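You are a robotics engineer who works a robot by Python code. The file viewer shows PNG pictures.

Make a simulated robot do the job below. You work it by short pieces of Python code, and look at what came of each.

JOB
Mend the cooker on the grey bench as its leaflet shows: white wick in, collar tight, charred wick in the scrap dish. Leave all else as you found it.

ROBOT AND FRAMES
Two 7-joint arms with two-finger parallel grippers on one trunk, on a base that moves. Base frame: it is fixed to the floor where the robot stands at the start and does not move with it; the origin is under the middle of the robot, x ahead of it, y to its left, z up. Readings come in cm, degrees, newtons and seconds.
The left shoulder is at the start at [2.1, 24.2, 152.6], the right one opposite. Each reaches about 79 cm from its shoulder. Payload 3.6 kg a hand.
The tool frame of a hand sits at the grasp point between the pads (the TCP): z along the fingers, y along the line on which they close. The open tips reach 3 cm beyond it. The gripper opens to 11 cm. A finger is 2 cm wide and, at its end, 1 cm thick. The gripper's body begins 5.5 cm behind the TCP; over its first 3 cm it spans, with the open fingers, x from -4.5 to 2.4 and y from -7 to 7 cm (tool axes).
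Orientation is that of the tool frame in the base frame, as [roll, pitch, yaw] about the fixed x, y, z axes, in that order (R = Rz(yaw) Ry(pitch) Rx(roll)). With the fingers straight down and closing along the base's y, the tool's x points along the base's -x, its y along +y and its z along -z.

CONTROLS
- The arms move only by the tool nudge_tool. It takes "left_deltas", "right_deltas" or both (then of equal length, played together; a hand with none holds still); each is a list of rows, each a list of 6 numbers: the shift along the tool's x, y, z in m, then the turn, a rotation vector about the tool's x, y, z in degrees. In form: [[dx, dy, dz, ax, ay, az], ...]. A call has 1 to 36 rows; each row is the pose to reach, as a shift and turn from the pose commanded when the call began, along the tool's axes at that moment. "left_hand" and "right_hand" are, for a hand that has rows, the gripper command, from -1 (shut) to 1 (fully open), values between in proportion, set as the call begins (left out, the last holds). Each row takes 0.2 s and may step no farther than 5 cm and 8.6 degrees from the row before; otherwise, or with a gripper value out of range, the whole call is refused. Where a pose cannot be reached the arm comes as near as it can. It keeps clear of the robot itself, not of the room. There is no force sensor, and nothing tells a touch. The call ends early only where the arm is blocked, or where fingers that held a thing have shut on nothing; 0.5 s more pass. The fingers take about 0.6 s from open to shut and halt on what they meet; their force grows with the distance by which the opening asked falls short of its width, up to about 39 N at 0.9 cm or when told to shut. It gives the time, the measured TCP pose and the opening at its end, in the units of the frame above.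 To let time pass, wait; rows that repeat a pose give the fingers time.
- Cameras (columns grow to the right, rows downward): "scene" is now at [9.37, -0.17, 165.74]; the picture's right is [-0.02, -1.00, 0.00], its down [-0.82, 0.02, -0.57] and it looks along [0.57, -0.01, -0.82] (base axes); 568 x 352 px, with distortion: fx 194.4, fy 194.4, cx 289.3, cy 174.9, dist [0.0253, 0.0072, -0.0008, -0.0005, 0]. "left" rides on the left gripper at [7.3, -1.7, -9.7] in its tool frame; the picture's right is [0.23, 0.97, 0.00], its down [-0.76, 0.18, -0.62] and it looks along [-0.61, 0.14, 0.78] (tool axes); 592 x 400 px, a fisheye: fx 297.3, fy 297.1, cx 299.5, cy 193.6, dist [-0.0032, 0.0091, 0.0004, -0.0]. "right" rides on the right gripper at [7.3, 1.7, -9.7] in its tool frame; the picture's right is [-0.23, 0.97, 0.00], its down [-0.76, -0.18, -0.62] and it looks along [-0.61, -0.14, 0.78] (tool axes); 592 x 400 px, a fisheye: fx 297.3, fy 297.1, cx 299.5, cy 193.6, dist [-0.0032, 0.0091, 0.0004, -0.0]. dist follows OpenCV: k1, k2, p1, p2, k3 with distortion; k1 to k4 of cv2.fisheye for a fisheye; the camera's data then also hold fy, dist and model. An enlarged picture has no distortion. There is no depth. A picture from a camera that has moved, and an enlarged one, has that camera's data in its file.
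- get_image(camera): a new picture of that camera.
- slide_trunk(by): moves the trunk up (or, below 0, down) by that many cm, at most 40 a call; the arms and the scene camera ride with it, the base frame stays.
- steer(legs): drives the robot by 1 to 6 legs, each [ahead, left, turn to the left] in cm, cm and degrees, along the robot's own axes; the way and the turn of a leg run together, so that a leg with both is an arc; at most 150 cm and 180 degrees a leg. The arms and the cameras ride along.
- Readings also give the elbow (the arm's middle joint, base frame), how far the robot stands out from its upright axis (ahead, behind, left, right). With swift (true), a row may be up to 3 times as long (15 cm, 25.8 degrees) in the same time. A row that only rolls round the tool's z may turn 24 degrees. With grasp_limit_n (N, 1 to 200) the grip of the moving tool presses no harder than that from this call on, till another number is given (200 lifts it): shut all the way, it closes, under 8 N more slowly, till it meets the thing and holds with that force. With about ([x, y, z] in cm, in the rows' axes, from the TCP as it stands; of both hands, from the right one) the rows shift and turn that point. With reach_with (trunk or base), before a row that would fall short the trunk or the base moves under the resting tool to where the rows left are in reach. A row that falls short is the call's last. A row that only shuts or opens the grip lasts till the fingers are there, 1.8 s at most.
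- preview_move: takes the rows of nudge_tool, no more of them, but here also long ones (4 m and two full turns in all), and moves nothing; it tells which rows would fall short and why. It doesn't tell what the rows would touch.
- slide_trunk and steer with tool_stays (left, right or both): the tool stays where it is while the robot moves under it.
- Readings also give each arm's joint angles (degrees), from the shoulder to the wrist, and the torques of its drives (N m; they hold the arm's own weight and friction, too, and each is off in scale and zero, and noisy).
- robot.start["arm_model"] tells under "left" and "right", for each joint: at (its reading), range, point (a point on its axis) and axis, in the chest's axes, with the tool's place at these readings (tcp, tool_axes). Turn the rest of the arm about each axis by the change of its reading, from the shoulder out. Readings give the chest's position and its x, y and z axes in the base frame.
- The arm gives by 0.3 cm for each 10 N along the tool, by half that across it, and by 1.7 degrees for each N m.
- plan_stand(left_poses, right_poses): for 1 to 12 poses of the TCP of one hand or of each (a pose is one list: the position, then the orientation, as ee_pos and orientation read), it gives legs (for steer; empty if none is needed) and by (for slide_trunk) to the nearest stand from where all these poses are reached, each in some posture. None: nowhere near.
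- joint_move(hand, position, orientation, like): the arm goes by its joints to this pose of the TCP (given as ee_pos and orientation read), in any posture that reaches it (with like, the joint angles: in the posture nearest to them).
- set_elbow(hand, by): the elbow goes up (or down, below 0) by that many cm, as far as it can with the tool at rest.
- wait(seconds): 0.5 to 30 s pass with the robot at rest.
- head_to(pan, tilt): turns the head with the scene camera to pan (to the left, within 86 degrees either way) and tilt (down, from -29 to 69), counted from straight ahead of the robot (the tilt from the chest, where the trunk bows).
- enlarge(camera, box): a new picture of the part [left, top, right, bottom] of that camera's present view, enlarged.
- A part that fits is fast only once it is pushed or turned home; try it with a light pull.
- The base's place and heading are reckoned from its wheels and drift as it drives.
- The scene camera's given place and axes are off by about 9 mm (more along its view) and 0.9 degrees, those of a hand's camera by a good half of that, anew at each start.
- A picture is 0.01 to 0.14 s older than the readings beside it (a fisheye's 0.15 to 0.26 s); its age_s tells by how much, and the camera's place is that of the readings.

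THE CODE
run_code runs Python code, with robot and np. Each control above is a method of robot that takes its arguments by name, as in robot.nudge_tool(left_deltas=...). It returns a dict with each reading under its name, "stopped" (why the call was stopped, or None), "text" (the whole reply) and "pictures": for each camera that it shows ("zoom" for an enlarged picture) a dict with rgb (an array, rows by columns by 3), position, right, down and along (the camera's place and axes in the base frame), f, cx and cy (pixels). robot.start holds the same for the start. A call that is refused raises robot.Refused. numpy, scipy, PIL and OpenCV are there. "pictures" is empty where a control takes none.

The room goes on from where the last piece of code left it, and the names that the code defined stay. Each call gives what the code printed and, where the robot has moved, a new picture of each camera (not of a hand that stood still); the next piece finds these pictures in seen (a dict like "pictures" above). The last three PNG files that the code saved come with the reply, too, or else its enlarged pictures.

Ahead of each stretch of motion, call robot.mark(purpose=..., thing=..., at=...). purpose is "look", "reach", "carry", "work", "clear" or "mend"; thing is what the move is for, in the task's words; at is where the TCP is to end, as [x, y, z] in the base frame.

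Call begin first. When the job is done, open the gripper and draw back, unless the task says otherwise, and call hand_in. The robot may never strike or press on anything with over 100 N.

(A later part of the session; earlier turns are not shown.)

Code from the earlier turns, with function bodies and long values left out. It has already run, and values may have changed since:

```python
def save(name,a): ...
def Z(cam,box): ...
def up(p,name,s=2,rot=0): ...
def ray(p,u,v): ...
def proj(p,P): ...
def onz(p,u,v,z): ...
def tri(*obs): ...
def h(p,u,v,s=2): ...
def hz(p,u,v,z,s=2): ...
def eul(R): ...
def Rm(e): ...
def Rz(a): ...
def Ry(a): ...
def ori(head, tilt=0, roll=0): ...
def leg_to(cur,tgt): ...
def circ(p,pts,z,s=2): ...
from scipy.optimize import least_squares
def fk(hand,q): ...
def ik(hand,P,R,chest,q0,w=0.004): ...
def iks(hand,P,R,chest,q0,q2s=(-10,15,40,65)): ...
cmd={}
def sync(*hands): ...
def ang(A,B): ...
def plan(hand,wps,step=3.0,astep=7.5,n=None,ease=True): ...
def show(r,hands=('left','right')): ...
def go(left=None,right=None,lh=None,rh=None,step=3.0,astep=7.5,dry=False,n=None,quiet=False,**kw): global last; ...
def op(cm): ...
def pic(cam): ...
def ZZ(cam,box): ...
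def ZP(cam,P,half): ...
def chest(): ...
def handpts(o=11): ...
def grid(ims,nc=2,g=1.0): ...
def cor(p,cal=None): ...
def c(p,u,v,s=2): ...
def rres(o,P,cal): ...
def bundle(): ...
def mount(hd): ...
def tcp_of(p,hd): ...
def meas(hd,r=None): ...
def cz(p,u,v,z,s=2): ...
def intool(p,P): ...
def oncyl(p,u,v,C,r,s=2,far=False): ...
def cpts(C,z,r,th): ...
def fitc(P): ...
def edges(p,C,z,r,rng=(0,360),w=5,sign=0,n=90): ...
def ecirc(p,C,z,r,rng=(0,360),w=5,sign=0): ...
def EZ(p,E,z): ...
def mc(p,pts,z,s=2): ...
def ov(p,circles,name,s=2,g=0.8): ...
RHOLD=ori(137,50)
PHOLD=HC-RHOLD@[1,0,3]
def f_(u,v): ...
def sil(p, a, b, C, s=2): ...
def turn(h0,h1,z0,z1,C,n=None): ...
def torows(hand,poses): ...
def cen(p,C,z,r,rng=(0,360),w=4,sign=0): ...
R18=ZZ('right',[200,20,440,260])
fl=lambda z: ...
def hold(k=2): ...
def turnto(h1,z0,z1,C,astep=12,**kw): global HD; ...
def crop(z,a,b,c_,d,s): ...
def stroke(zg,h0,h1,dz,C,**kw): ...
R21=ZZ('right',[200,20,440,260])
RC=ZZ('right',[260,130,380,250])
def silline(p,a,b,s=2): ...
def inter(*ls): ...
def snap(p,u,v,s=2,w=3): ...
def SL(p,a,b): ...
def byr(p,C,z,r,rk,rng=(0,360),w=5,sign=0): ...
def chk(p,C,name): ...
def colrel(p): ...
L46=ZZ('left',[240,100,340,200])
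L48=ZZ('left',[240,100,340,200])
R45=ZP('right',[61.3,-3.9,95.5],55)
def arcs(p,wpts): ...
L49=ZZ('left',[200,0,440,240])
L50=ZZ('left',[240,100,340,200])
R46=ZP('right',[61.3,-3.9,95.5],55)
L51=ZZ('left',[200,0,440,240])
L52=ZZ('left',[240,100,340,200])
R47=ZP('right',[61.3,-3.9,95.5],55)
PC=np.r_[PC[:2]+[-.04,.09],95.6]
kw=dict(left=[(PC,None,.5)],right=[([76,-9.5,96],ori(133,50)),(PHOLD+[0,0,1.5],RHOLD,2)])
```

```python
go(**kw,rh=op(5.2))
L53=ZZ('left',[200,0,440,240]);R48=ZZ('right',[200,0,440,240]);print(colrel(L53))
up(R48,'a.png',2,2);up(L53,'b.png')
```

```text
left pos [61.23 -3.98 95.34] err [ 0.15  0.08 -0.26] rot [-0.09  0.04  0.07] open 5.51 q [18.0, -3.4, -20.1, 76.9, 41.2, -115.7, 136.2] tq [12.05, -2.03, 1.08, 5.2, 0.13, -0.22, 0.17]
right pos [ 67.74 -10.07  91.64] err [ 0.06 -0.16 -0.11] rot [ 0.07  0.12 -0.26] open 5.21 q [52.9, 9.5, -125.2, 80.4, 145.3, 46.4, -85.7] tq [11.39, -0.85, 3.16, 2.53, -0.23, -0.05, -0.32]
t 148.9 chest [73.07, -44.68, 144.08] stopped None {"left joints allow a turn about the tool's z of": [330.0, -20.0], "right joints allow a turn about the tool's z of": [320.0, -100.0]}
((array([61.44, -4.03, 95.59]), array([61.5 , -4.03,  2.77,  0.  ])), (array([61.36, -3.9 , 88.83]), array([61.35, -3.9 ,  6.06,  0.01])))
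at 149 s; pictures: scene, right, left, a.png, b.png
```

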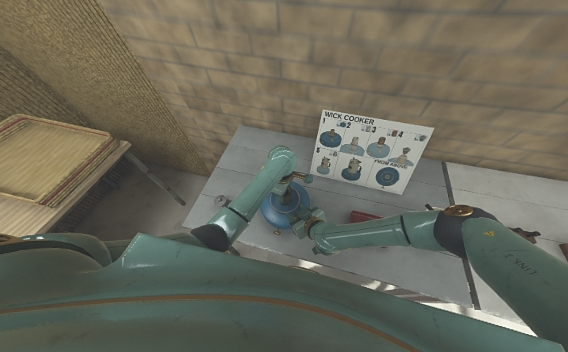

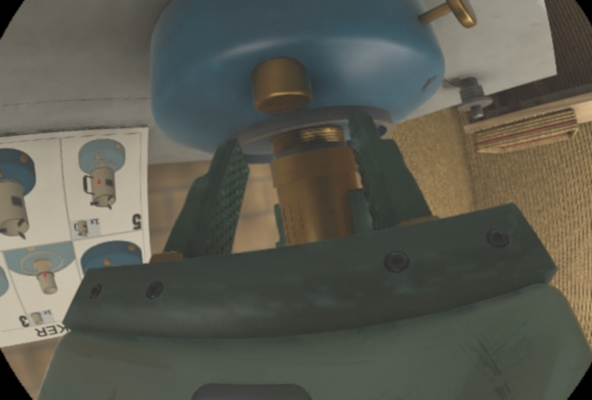

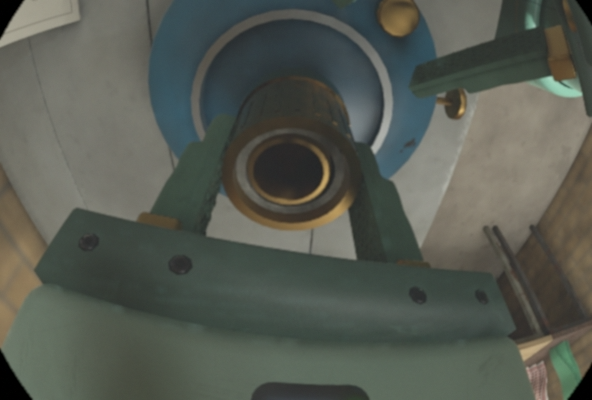

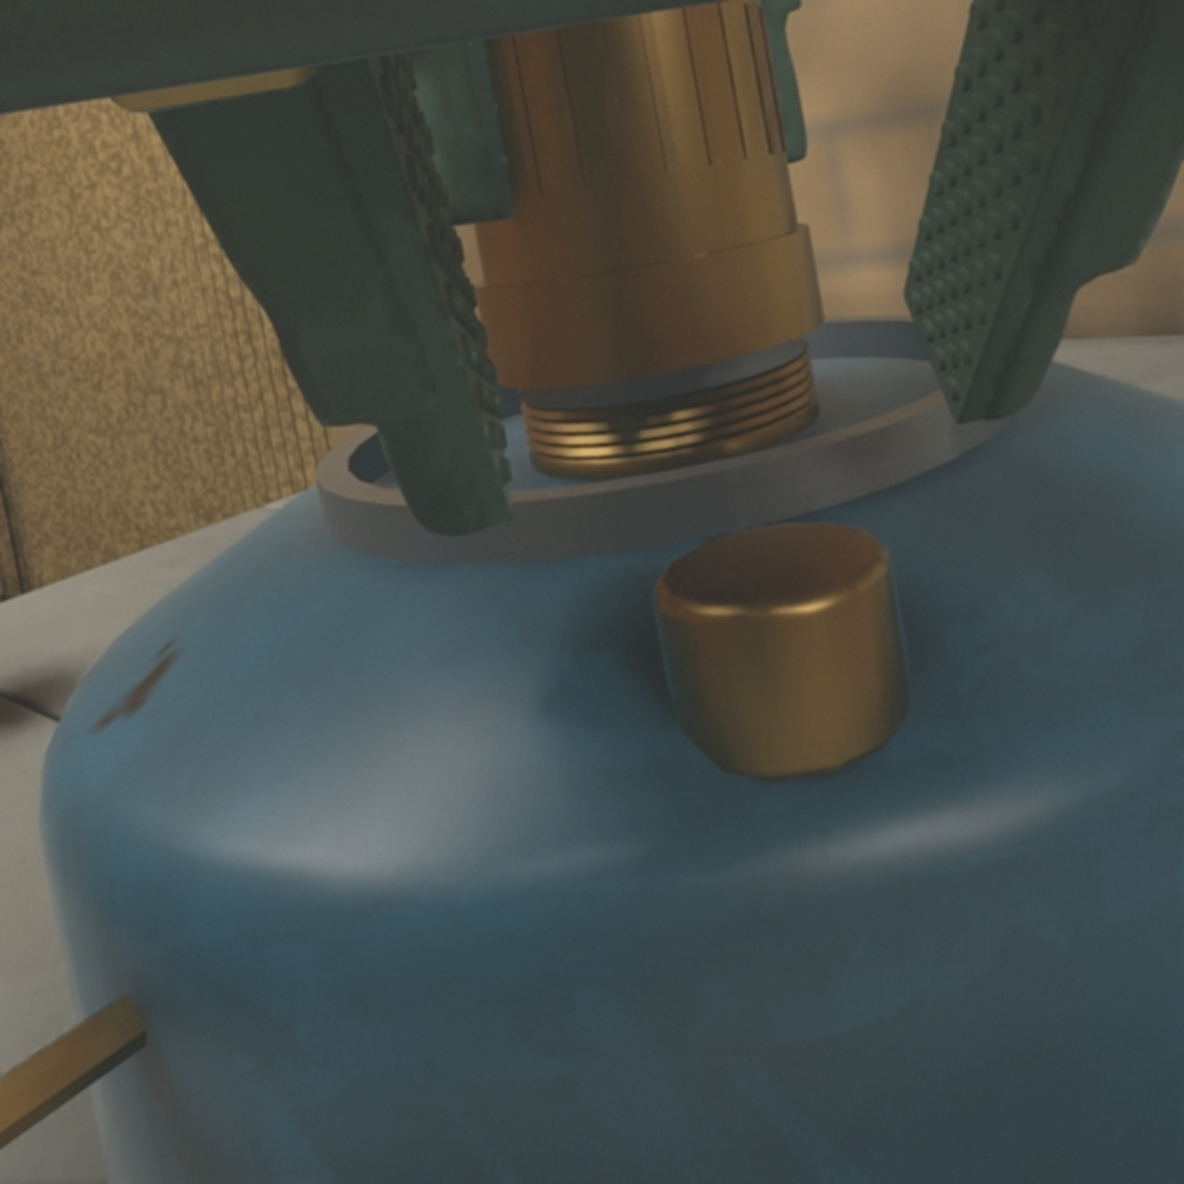

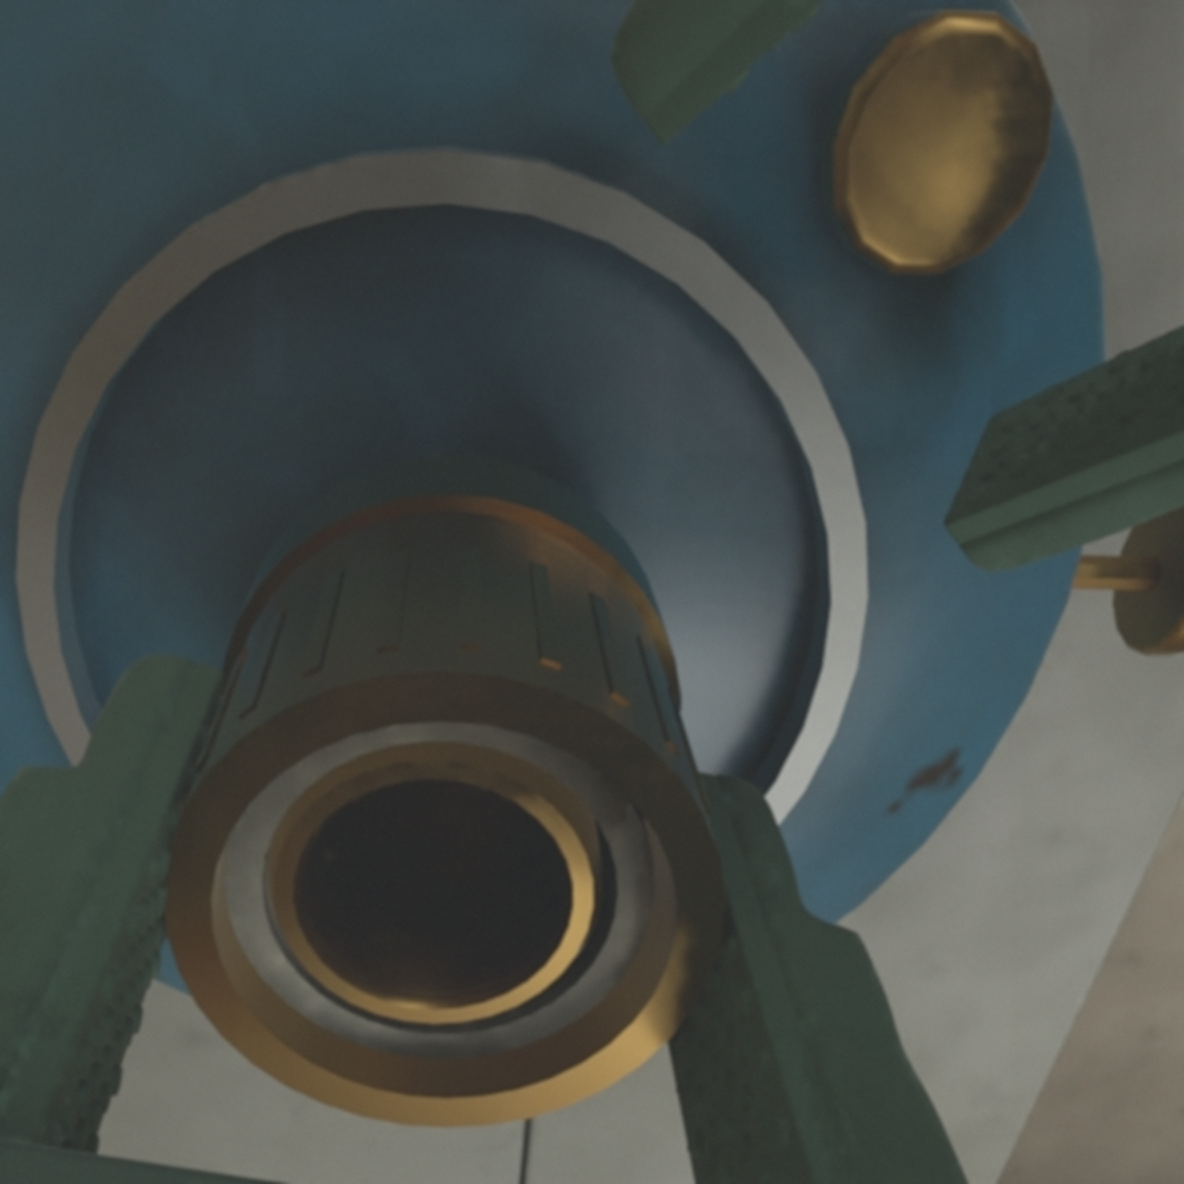

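```python
PC=np.r_[PC[:2]+[-.05,.09],95.6]
go(left=[(PC,None,.1),(PC+[0,0,-1.4],None,.3)],right=[(PHOLD+[-.05,0.05,-0.35],RHOLD,.5)]);PC=PC+[0,0,-1.4]
L54=ZZ('left',[200,0,440,240]);R49=ZZ('right',[200,20,440,260]);RE=ZZ('right',[260,130,380,250]);print(colrel(L54))
save('a.png',grid([L54['rgb'],fl(R49),fl(RC),fl(RE)],g=.75))
save('b.png',grid([crop(z,330,130,430,240,4) for z in (R18,R21,R49)],3,g=.75))
```

```text
left pos [61.03 -3.97 94.34] err [0.   0.   0.14] rot [-0.13 -0.02  0.2 ] open 5.51 q [18.5, -2.9, -20.7, 74.3, 40.4, -112.3, 134.8] tq [8.14, -1.77, 0.9, 2.07, 0.31, -0.19, 0.12]
right pos [67.65 -9.84 90.3 ] err [0.03 0.02 0.4 ] rot [ 0.34  0.68 -0.2 ] open 5.2 q [50.4, 8.6, -124.2, 75.7, 142.7, 43.6, -83.0] tq [6.27, 0.67, -0.25, -0.03, 0.78, -0.48, -0.3]
t 150.4 chest [73.12, -44.83, 143.98] stopped None {"left joints allow a turn about the tool's z of": [330.0, -30.0], "right joints allow a turn about the tool's z of": [320.0, -110.0]}
((array([61.26, -4.02, 94.6 ]), array([61.31, -4.02,  2.77,  0.01])), (array([61.25, -4.01, 88.87]), array([61.22, -4.01,  6.08,  0.01])))
at 150 s; pictures: scene, right, left, a.png, b.png
```

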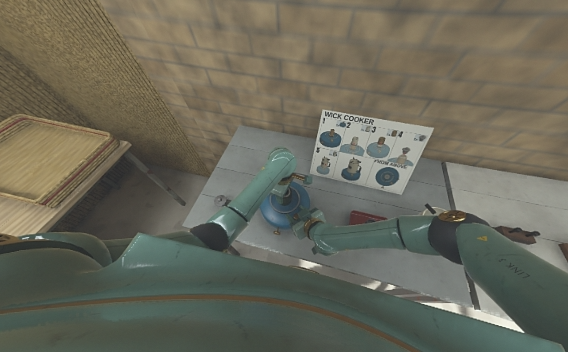

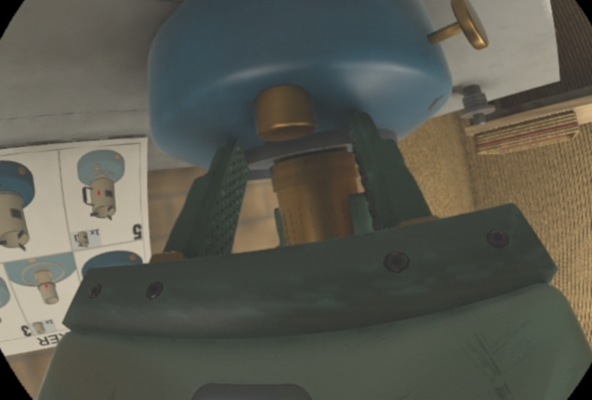

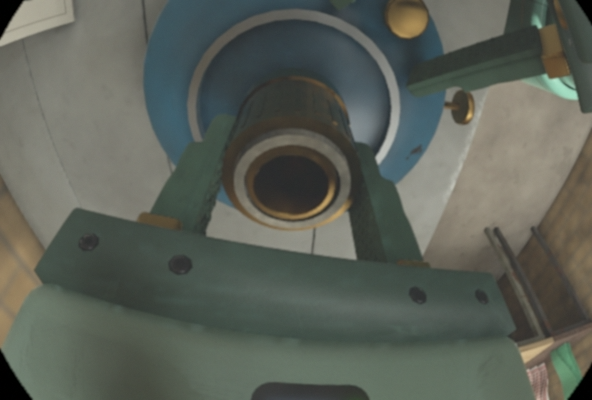

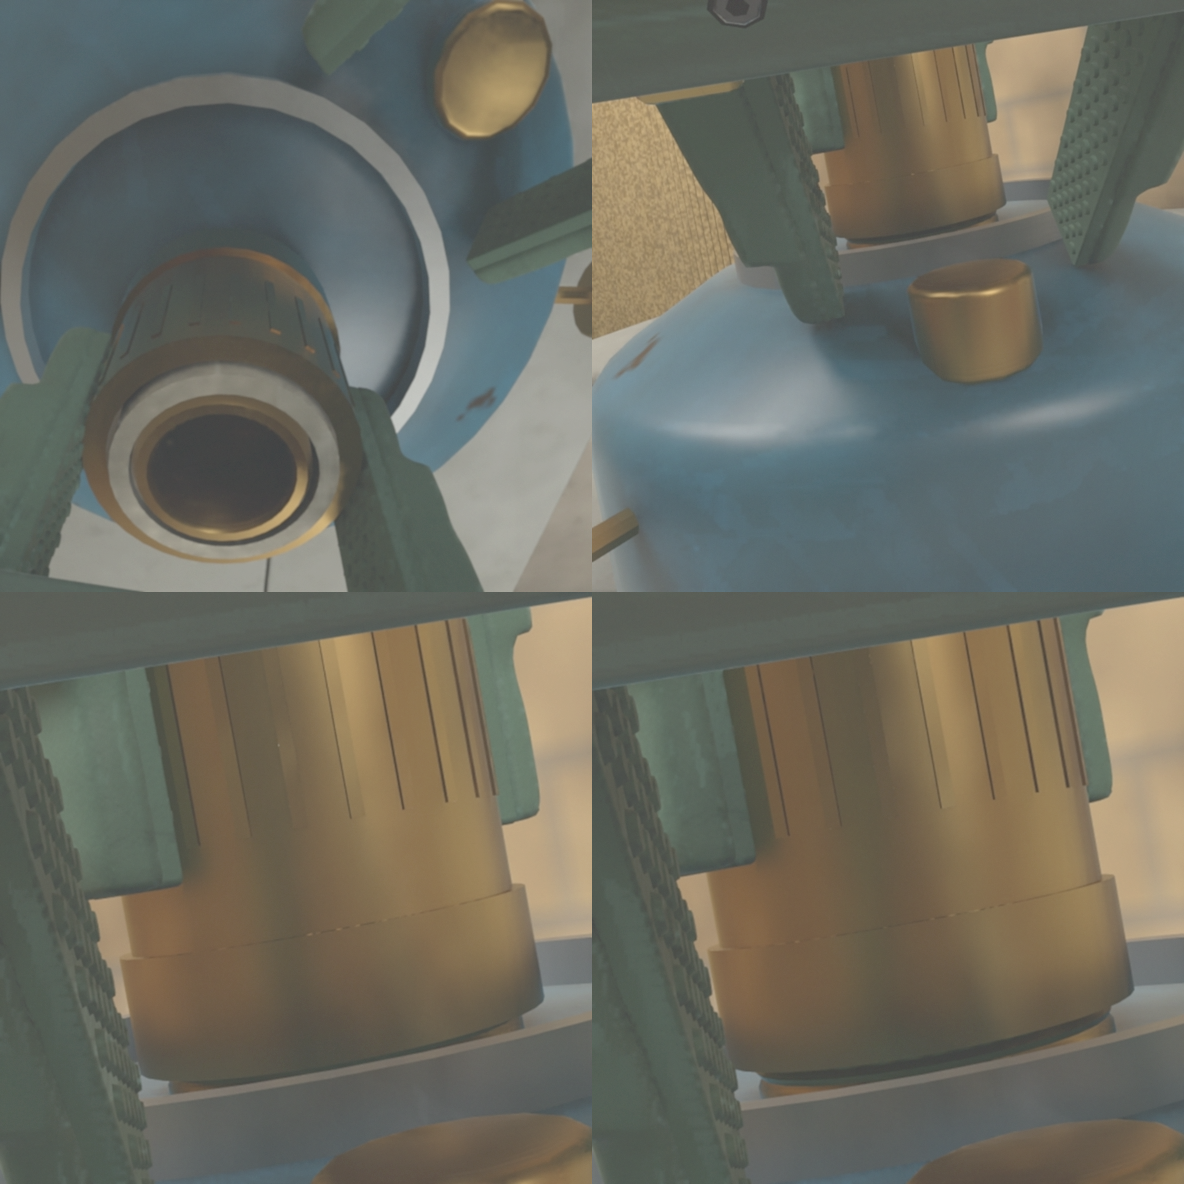

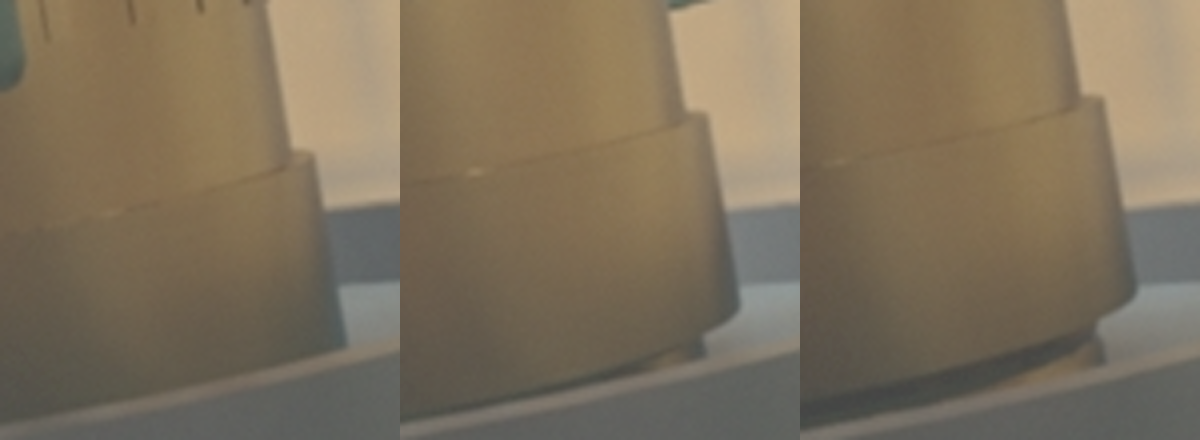

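```python
AX=np.array([61.26,-4.01]);HD=168
def turnoff(h1,z0,z1,off,astep=8.4,**kw):
    global HD
    n=int(np.ceil(abs(h1-HD)/15));w=[]
    for i in range(1,n+1):
        R=ori(HD+(h1-HD)*i/n);w.append((np.r_[AX,z0+(z1-z0)*i/n]-off*R[:,0],R))
    w.append((w[-1][0]+[0,0,.001],None,0.0005));r=go(left=w,astep=astep,**kw);HD=h1;return r
try: turnoff(-147,94.2,94.05,0.235,astep=13)
except robot.Refused as e:
    print(e);turnoff(10,94.2,94.12,0.235);turnoff(-147,94.12,94.05,0.235)
L55=ZZ('left',[200,0,440,240]);R50=ZZ('right',[200,20,440,260])
save('a.png',grid([L54['rgb'],L55['rgb'],fl(R49),fl(R50)],g=.75))
save('b.png',grid([crop(z,330,130,430,240,4) for z in (R18,R49,R50)],3,g=.75))
```

```text
left pos [61.16 -4.   94.22] err [0.09 0.14 0.17] rot [ 0.09 -0.02  0.3 ] open 5.51 q [43.6, 20.1, -75.2, 74.4, 74.8, -89.6, -157.3] tq [12.32, 0.54, 4.49, 2.01, 0.07, -0.05, 0.14]
t 156.1 chest [73.1, -44.87, 143.93] stopped None {"left joints allow a turn about the tool's z of": [10.0, -350.0]}
at 156 s; pictures: scene, left, a.png, b.png
```

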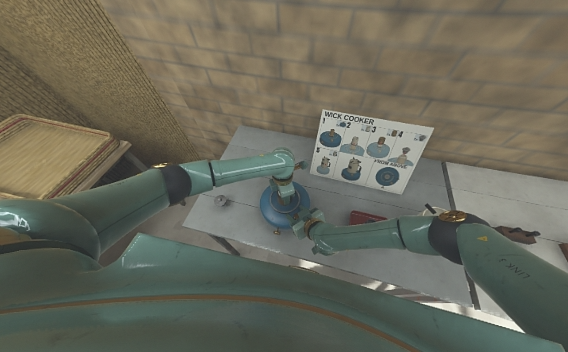

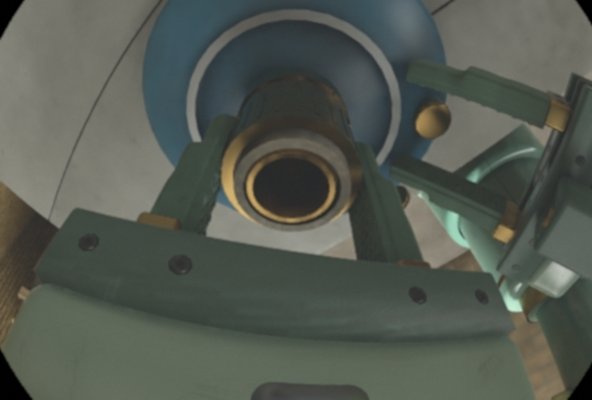

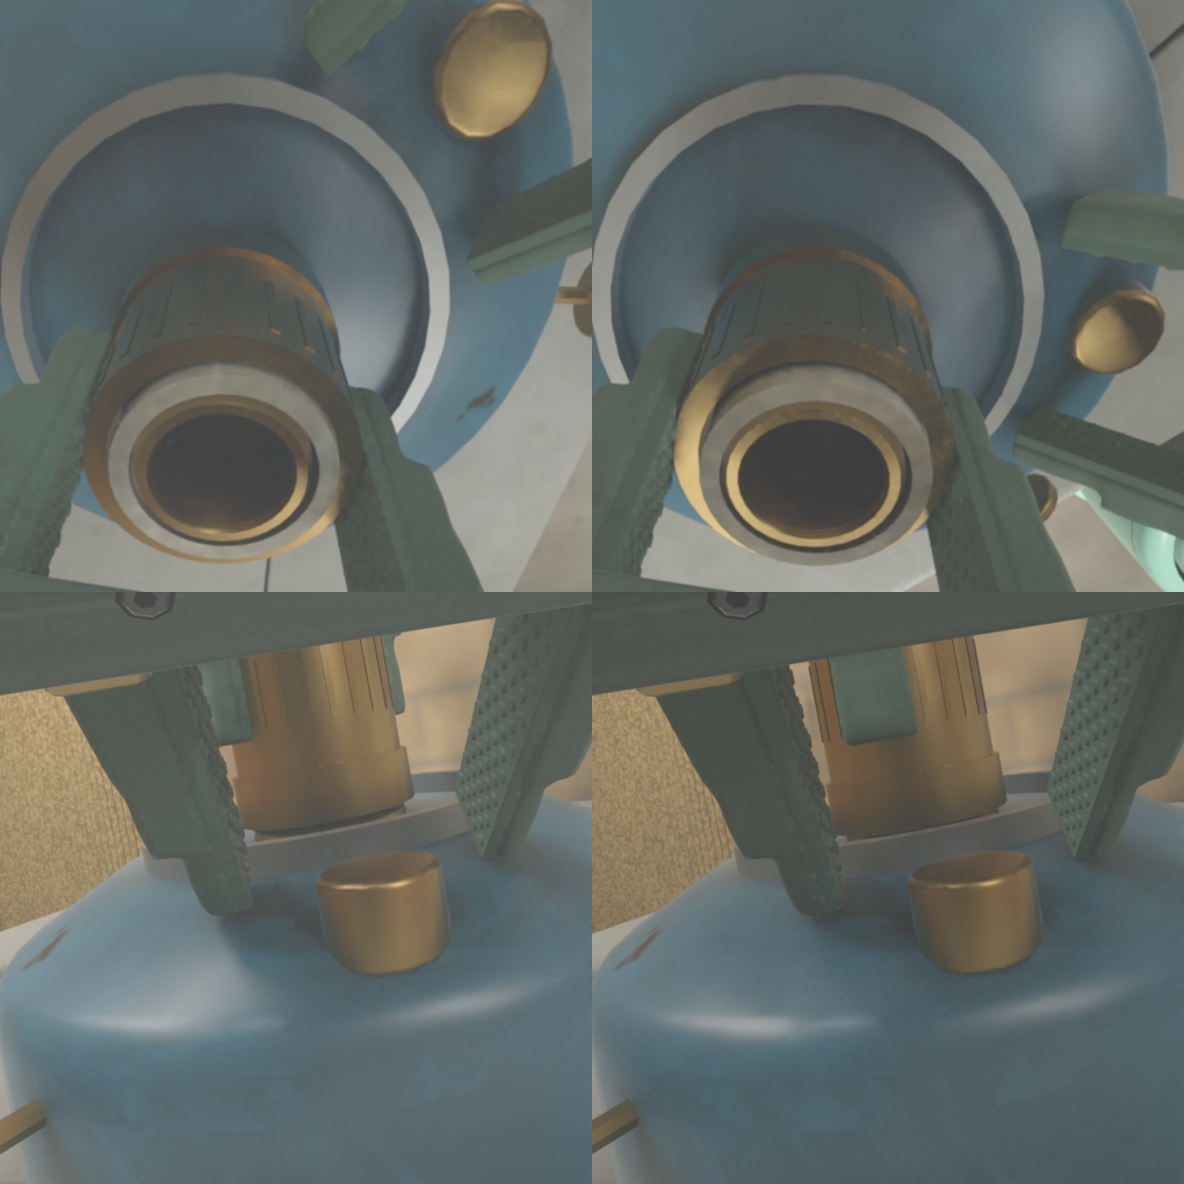

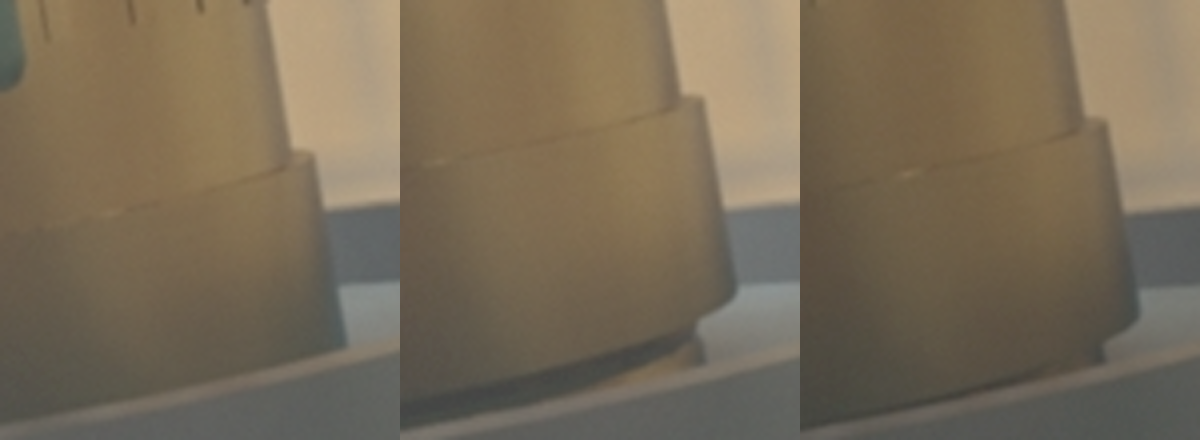

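```python
def regrip(z,h0,**kw):
    go(left=[(cmd['left'][0]*[1,1,0]+[0,0,z+.15],None)],lh=op(6.9),n=1,quiet=True)
    turnoff(h0,z,z,0,astep=20,quiet=True)
    go(left=[(cmd['left'][0],None)],lh=-1,n=1,**kw)
AX=np.array([61.28,-3.97])
regrip(94.1,168)
L56=ZZ('left',[200,0,440,240])
turnoff(-147,94.1,93.82,0,astep=13)
L57=ZZ('left',[200,0,440,240]);R51=ZZ('right',[200,20,440,260])
save('a.png',grid([L56['rgb'],L57['rgb'],fl(R50),fl(R51)],g=.75))
save('b.png',grid([crop(z,330,130,430,240,4) for z in (R18,R50,R51)],3,g=.75))
```

```text
Traceback (most recent call last):
  File "code75", line 6, in <module>
    regrip(94.1,168)
    ~~~~~~^^^^^^^^^^
  File "code75", line 3, in regrip
    turnoff(h0,z,z,0,astep=20,quiet=True)
    ~~~~~~~^^^^^^^^^^^^^^^^^^^^^^^^^^^^^^
  File "code74", line 7, in turnoff
    w.append((w[-1][0]+[0,0,.001],None,0.0005));r=go(left=w,astep=astep,**kw);HD=h1;return r
                                                  ~~^^^^^^^^^^^^^^^^^^^^^^^^^
  File "code16", line 35, in go
    r=robot.nudge_tool(**a,**kw);last=r
Refused: row 1 steps farther than a row can; nothing moved
at 157 s; pictures: scene, left
```

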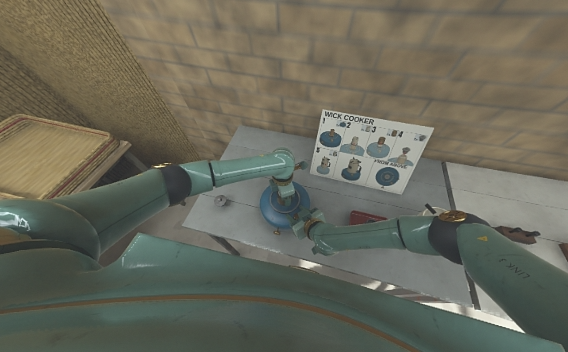

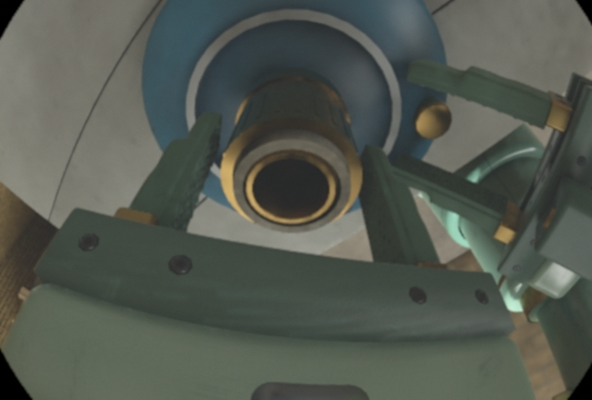

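```python
def rollback(h1,z):
    global HD
    P0=cmd['left'][0];P1=np.r_[AX,z];n=7
    w=[(P0+(P1-P0)*i/n,ori(HD+(h1-HD)*i/n)) for i in range(1,n+1)];w.append((P1+[0,0,.001],None,0.001))
    go(left=w,astep=20,quiet=True);HD=h1
rollback(168,94.1);go(left=[(cmd['left'][0],None)],lh=-1,n=1)
L56=ZZ('left',[200,0,440,240])
turnoff(-147,94.1,93.82,0,astep=13)
L57=ZZ('left',[200,0,440,240]);R51=ZZ('right',[200,20,440,260])
save('a.png',grid([L56['rgb'],L57['rgb'],fl(R50),fl(R51)],g=.75))
save('b.png',grid([crop(z,330,130,430,240,4) for z in (R18,R50,R51)],3,g=.75))
```

```text
left pos [61.19 -3.96 94.01] err [-0.09  0.01 -0.09] rot [-0.16 -0.02 -0.03] open 5.47 q [19.5, -1.5, -23.4, 72.9, 42.0, -110.7, 136.0] tq [13.02, -2.19, 1.24, 5.45, -0.01, 0.1, 0.18]
t 161.9 chest [73.11, -44.87, 144.19] stopped None {"left joints allow a turn about the tool's z of": [330.0, -30.0]}
left pos [61.27 -3.95 93.75] err [-0.01  0.02 -0.07] rot [-0.26 -0.09 -0.17] open 5.47 q [43.9, 19.3, -75.8, 72.6, 74.8, -88.6, -158.5] tq [15.38, 1.09, 5.43, 1.82, -0.76, -0.1, 0.15]
t 167.6 chest [73.08, -45.04, 144.0] stopped None {"left joints allow a turn about the tool's z of": [10.0, -350.0]}
at 168 s; pictures: scene, left, a.png, b.png
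```

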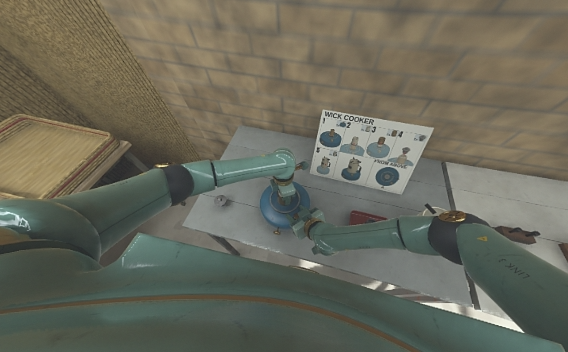

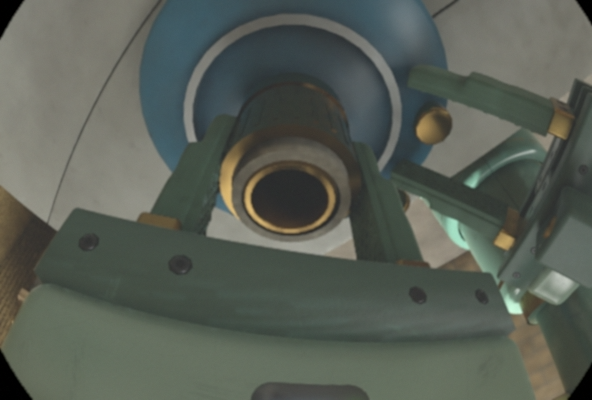

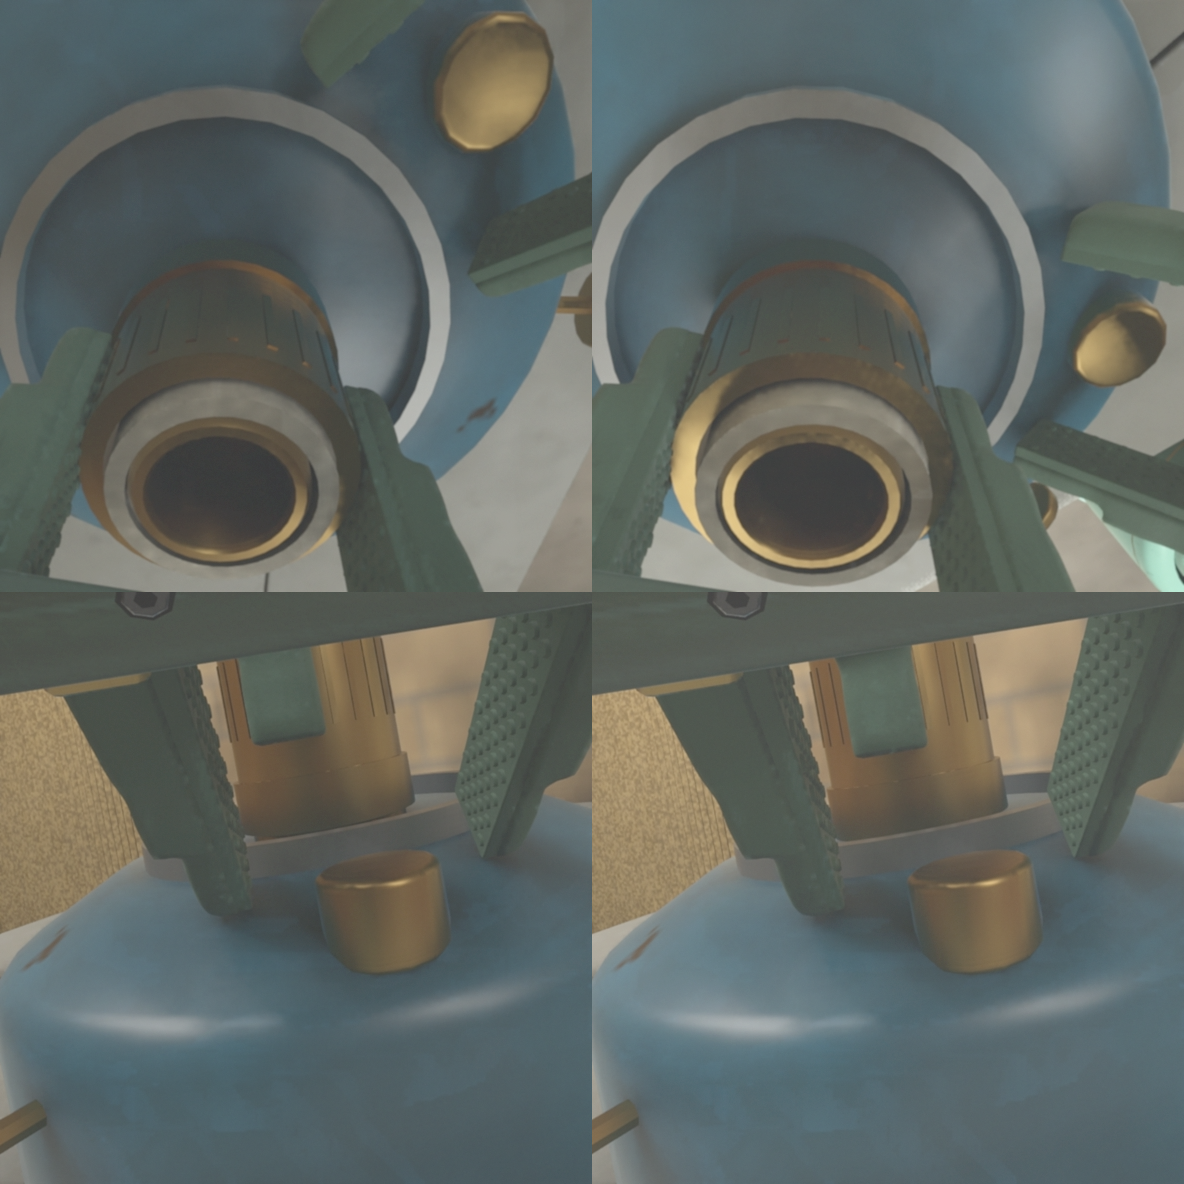

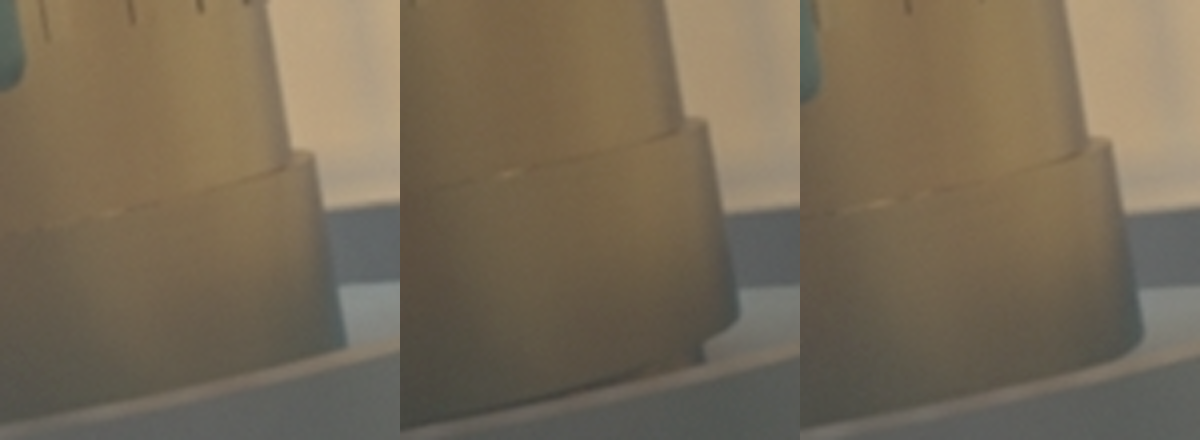

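```python
go(left=[(cmd['left'][0],None)],lh=op(6.9),n=1,quiet=True)
rollback(168,93.95);go(left=[(cmd['left'][0],None)],lh=-1,n=1)
L58=ZZ('left',[200,0,440,240])
turnoff(-72,93.95,93.76,0,astep=12)
L59=ZZ('left',[200,0,440,240]);R52=ZZ('right',[200,20,440,260])
save('a.png',grid([L58['rgb'],L59['rgb'],fl(R51),fl(R52)],g=.75))
save('b.png',grid([crop(z,330,130,430,240,4) for z in (R18,R51,R52)],3,g=.75))
```

```text
left pos [61.14 -3.93 93.73] err [-0.14  0.04 -0.22] rot [-0.16  0.12  0.13] open 5.49 q [19.7, -1.1, -24.0, 72.7, 42.3, -110.4, 136.3] tq [12.66, -3.31, 1.2, 5.26, 0.37, 0.3, 0.16]
t 173.5 chest [73.13, -44.85, 143.97] stopped None {"left joints allow a turn about the tool's z of": [330.0, -40.0]}
left pos [61.36 -4.11 93.63] err [ 0.08 -0.14 -0.13] rot [-0.02 -0.2  -0.51] open 5.49 q [39.0, 17.9, -67.7, 72.6, 70.7, -92.8, -85.6] tq [15.12, 2.56, 5.84, 1.31, -0.85, -0.31, 0.13]
t 178.2 chest [73.08, -44.91, 144.06] stopped None {"left joints allow a turn about the tool's z of": [90.0, -280.0]}
at 178 s; pictures: scene, left, a.png, b.png
```

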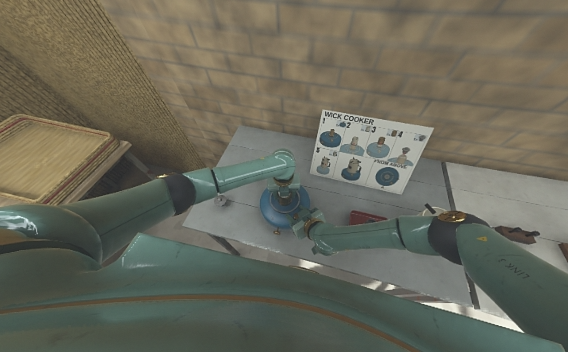

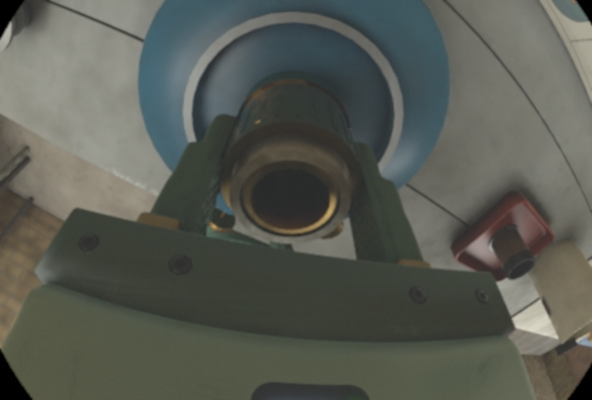

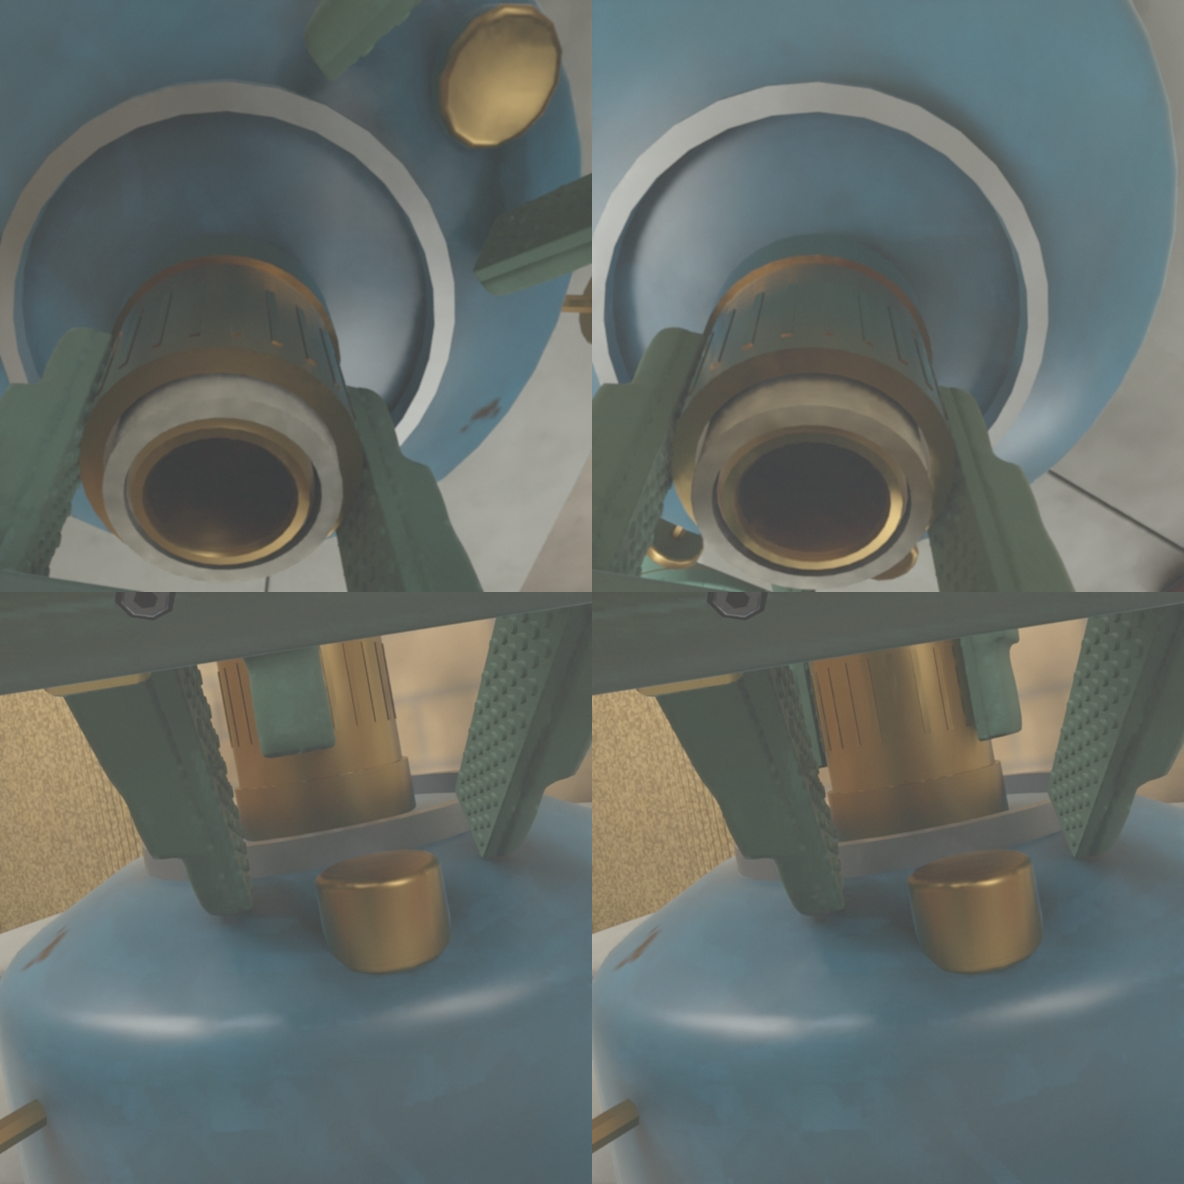

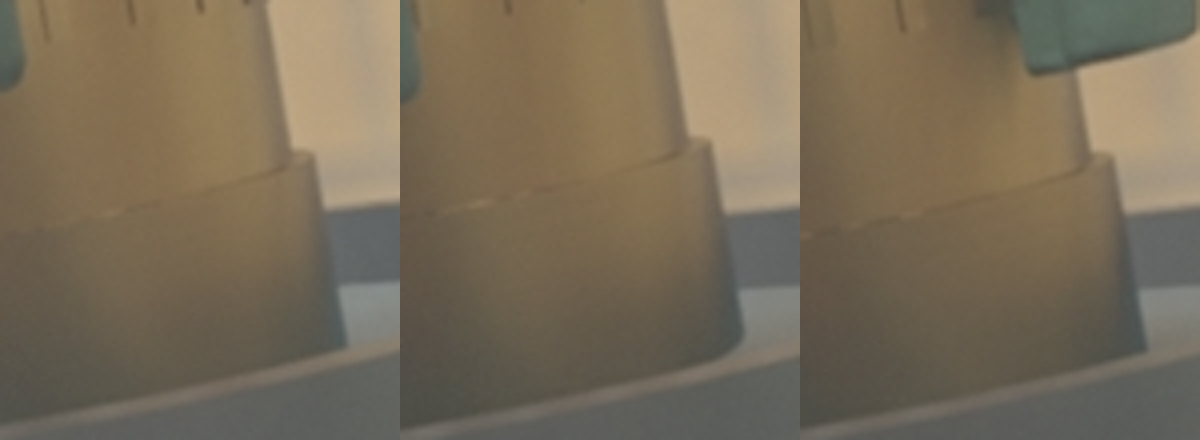

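```python
for i in range(7):
    d=20 if i==0 else 8
    HD-=d;r=go(left=[(cmd['left'][0]+[0,0,-.005],ori(HD))],astep=4.2)
    if abs(r['left_joint torques'][6]-0.15)>0.5 or r['stopped']: break
print(HD)
L60=ZZ('left',[200,0,440,240]);R53=ZZ('right',[200,20,440,260])
save('a.png',grid([L59['rgb'],L60['rgb'],fl(R52),fl(R53)],g=.75))
save('b.png',grid([crop(z,330,130,430,240,4) for z in (R18,R52,R53)],3,g=.75))
```

```text
left pos [61.26 -4.16 93.66] err [-0.02 -0.19 -0.09] rot [-0.08 -0.09  0.39] open 5.49 q [40.3, 18.4, -70.0, 72.6, 71.8, -91.5, -104.3] tq [16.7, 1.62, 5.93, 2.42, -0.92, -0.17, -0.15]
t 179.7 chest [73.06, -44.91, 144.05] stopped None {"left joints allow a turn about the tool's z of": [70.0, -300.0]}
left pos [61.3  -4.1  93.61] err [ 0.02 -0.13 -0.14] rot [-0.13 -0.11  0.41] open 5.49 q [40.8, 18.6, -70.9, 72.8, 72.2, -91.1, -111.8] tq [14.83, -0.37, 4.82, 3.13, -0.05, 0.08, -0.12]
t 180.5 chest [73.1, -44.8, 144.17] stopped None {"left joints allow a turn about the tool's z of": [60.0, -310.0]}
left pos [61.41 -3.86 93.61] err [ 0.13  0.11 -0.13] rot [-0.19  0.03  1.28] open 5.56 q [41.4, 18.4, -71.7, 72.1, 72.6, -90.7, -119.2] tq [13.03, 0.02, 3.61, 2.55, -0.11, -0.91, -0.61]
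t 181.4 chest [73.14, -44.78, 144.17] stopped None {"left joints allow a turn about the tool's z of": [50.0, -310.0]}
-108
at 181 s; pictures: scene, left, a.png, b.png
```

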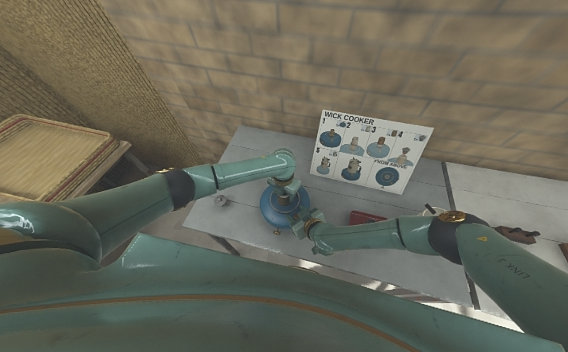

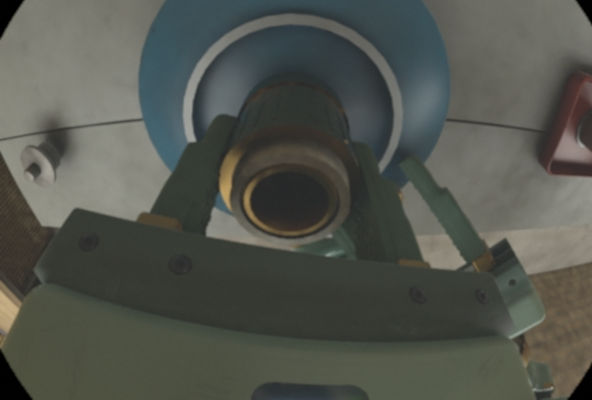

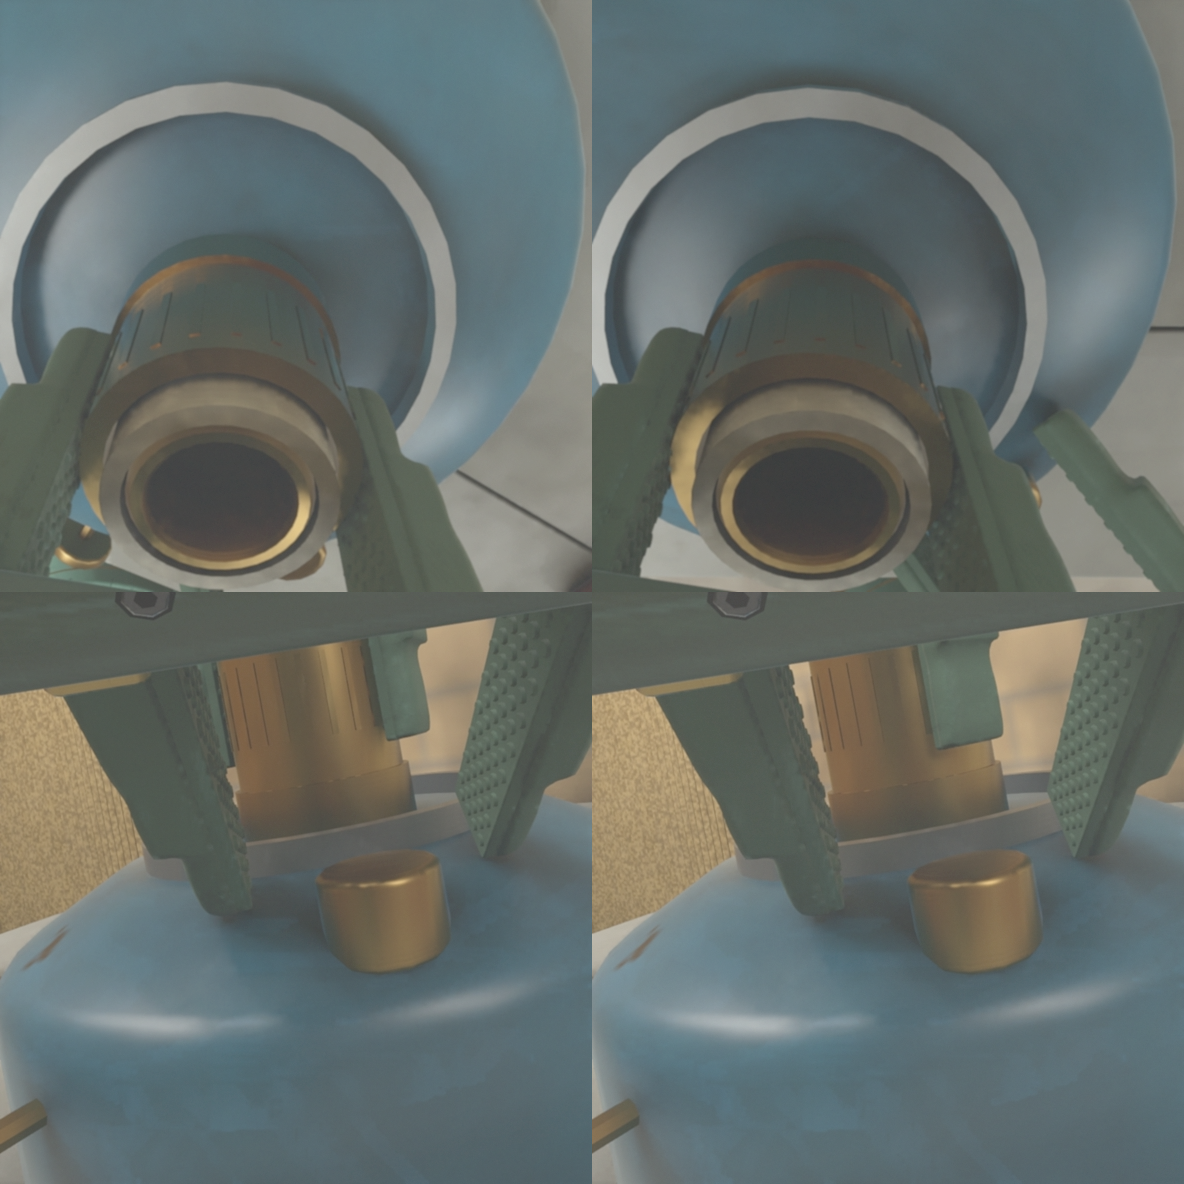

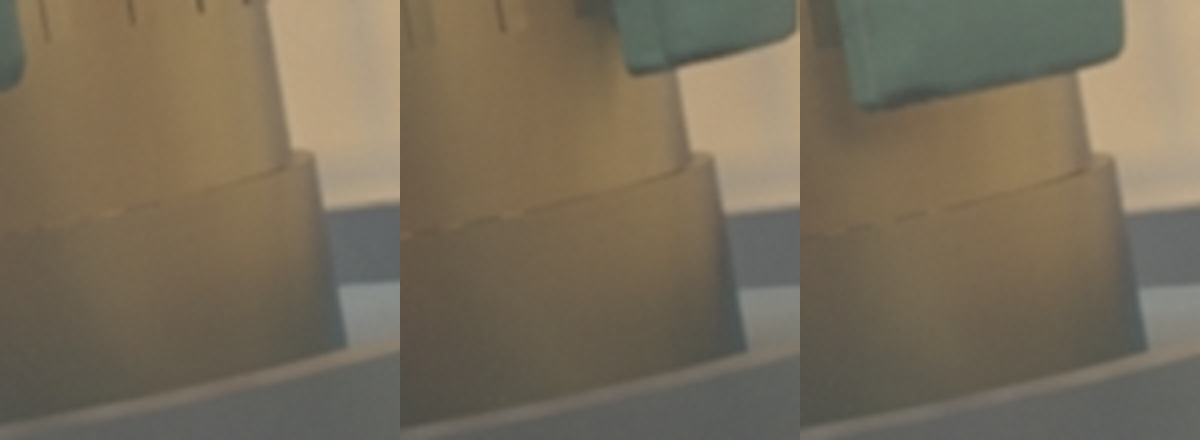

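```python
RF=ZZ('right',[260,130,380,250])
HD-=5;go(left=[(cmd['left'][0],ori(HD))],astep=2.5)
RG=ZZ('right',[260,130,380,250])
HD+=1;go(left=[(cmd['left'][0]+[0,0,.25],ori(HD))],n=2)
RH_=ZZ('right',[260,130,380,250])
save('a.png',grid([fl(RF),fl(RG),fl(RH_)],g=.75))
```

```text
left pos [61.47 -3.83 93.65] err [ 0.19  0.14 -0.09] rot [-0.17  0.05  1.15] open 5.56 q [41.8, 18.5, -72.3, 72.1, 72.9, -90.4, -124.2] tq [14.15, 0.44, 4.49, 2.58, -0.28, -0.8, -0.47]
t 182.2 chest [73.14, -44.75, 144.16] stopped None {"left joints allow a turn about the tool's z of": [50.0, -320.0]}
left pos [61.48 -3.83 93.65] err [ 0.2   0.14 -0.34] rot [-0.16  0.04  0.18] open 5.59 q [41.7, 18.6, -72.3, 72.4, 72.9, -90.5, -124.0] tq [15.44, 1.49, 5.97, 3.9, 0.19, -0.86, 0.08]
t 182.8 chest [73.19, -44.74, 144.15] stopped None {"left joints allow a turn about the tool's z of": [50.0, -320.0]}
at 183 s; pictures: scene, left, a.png
```

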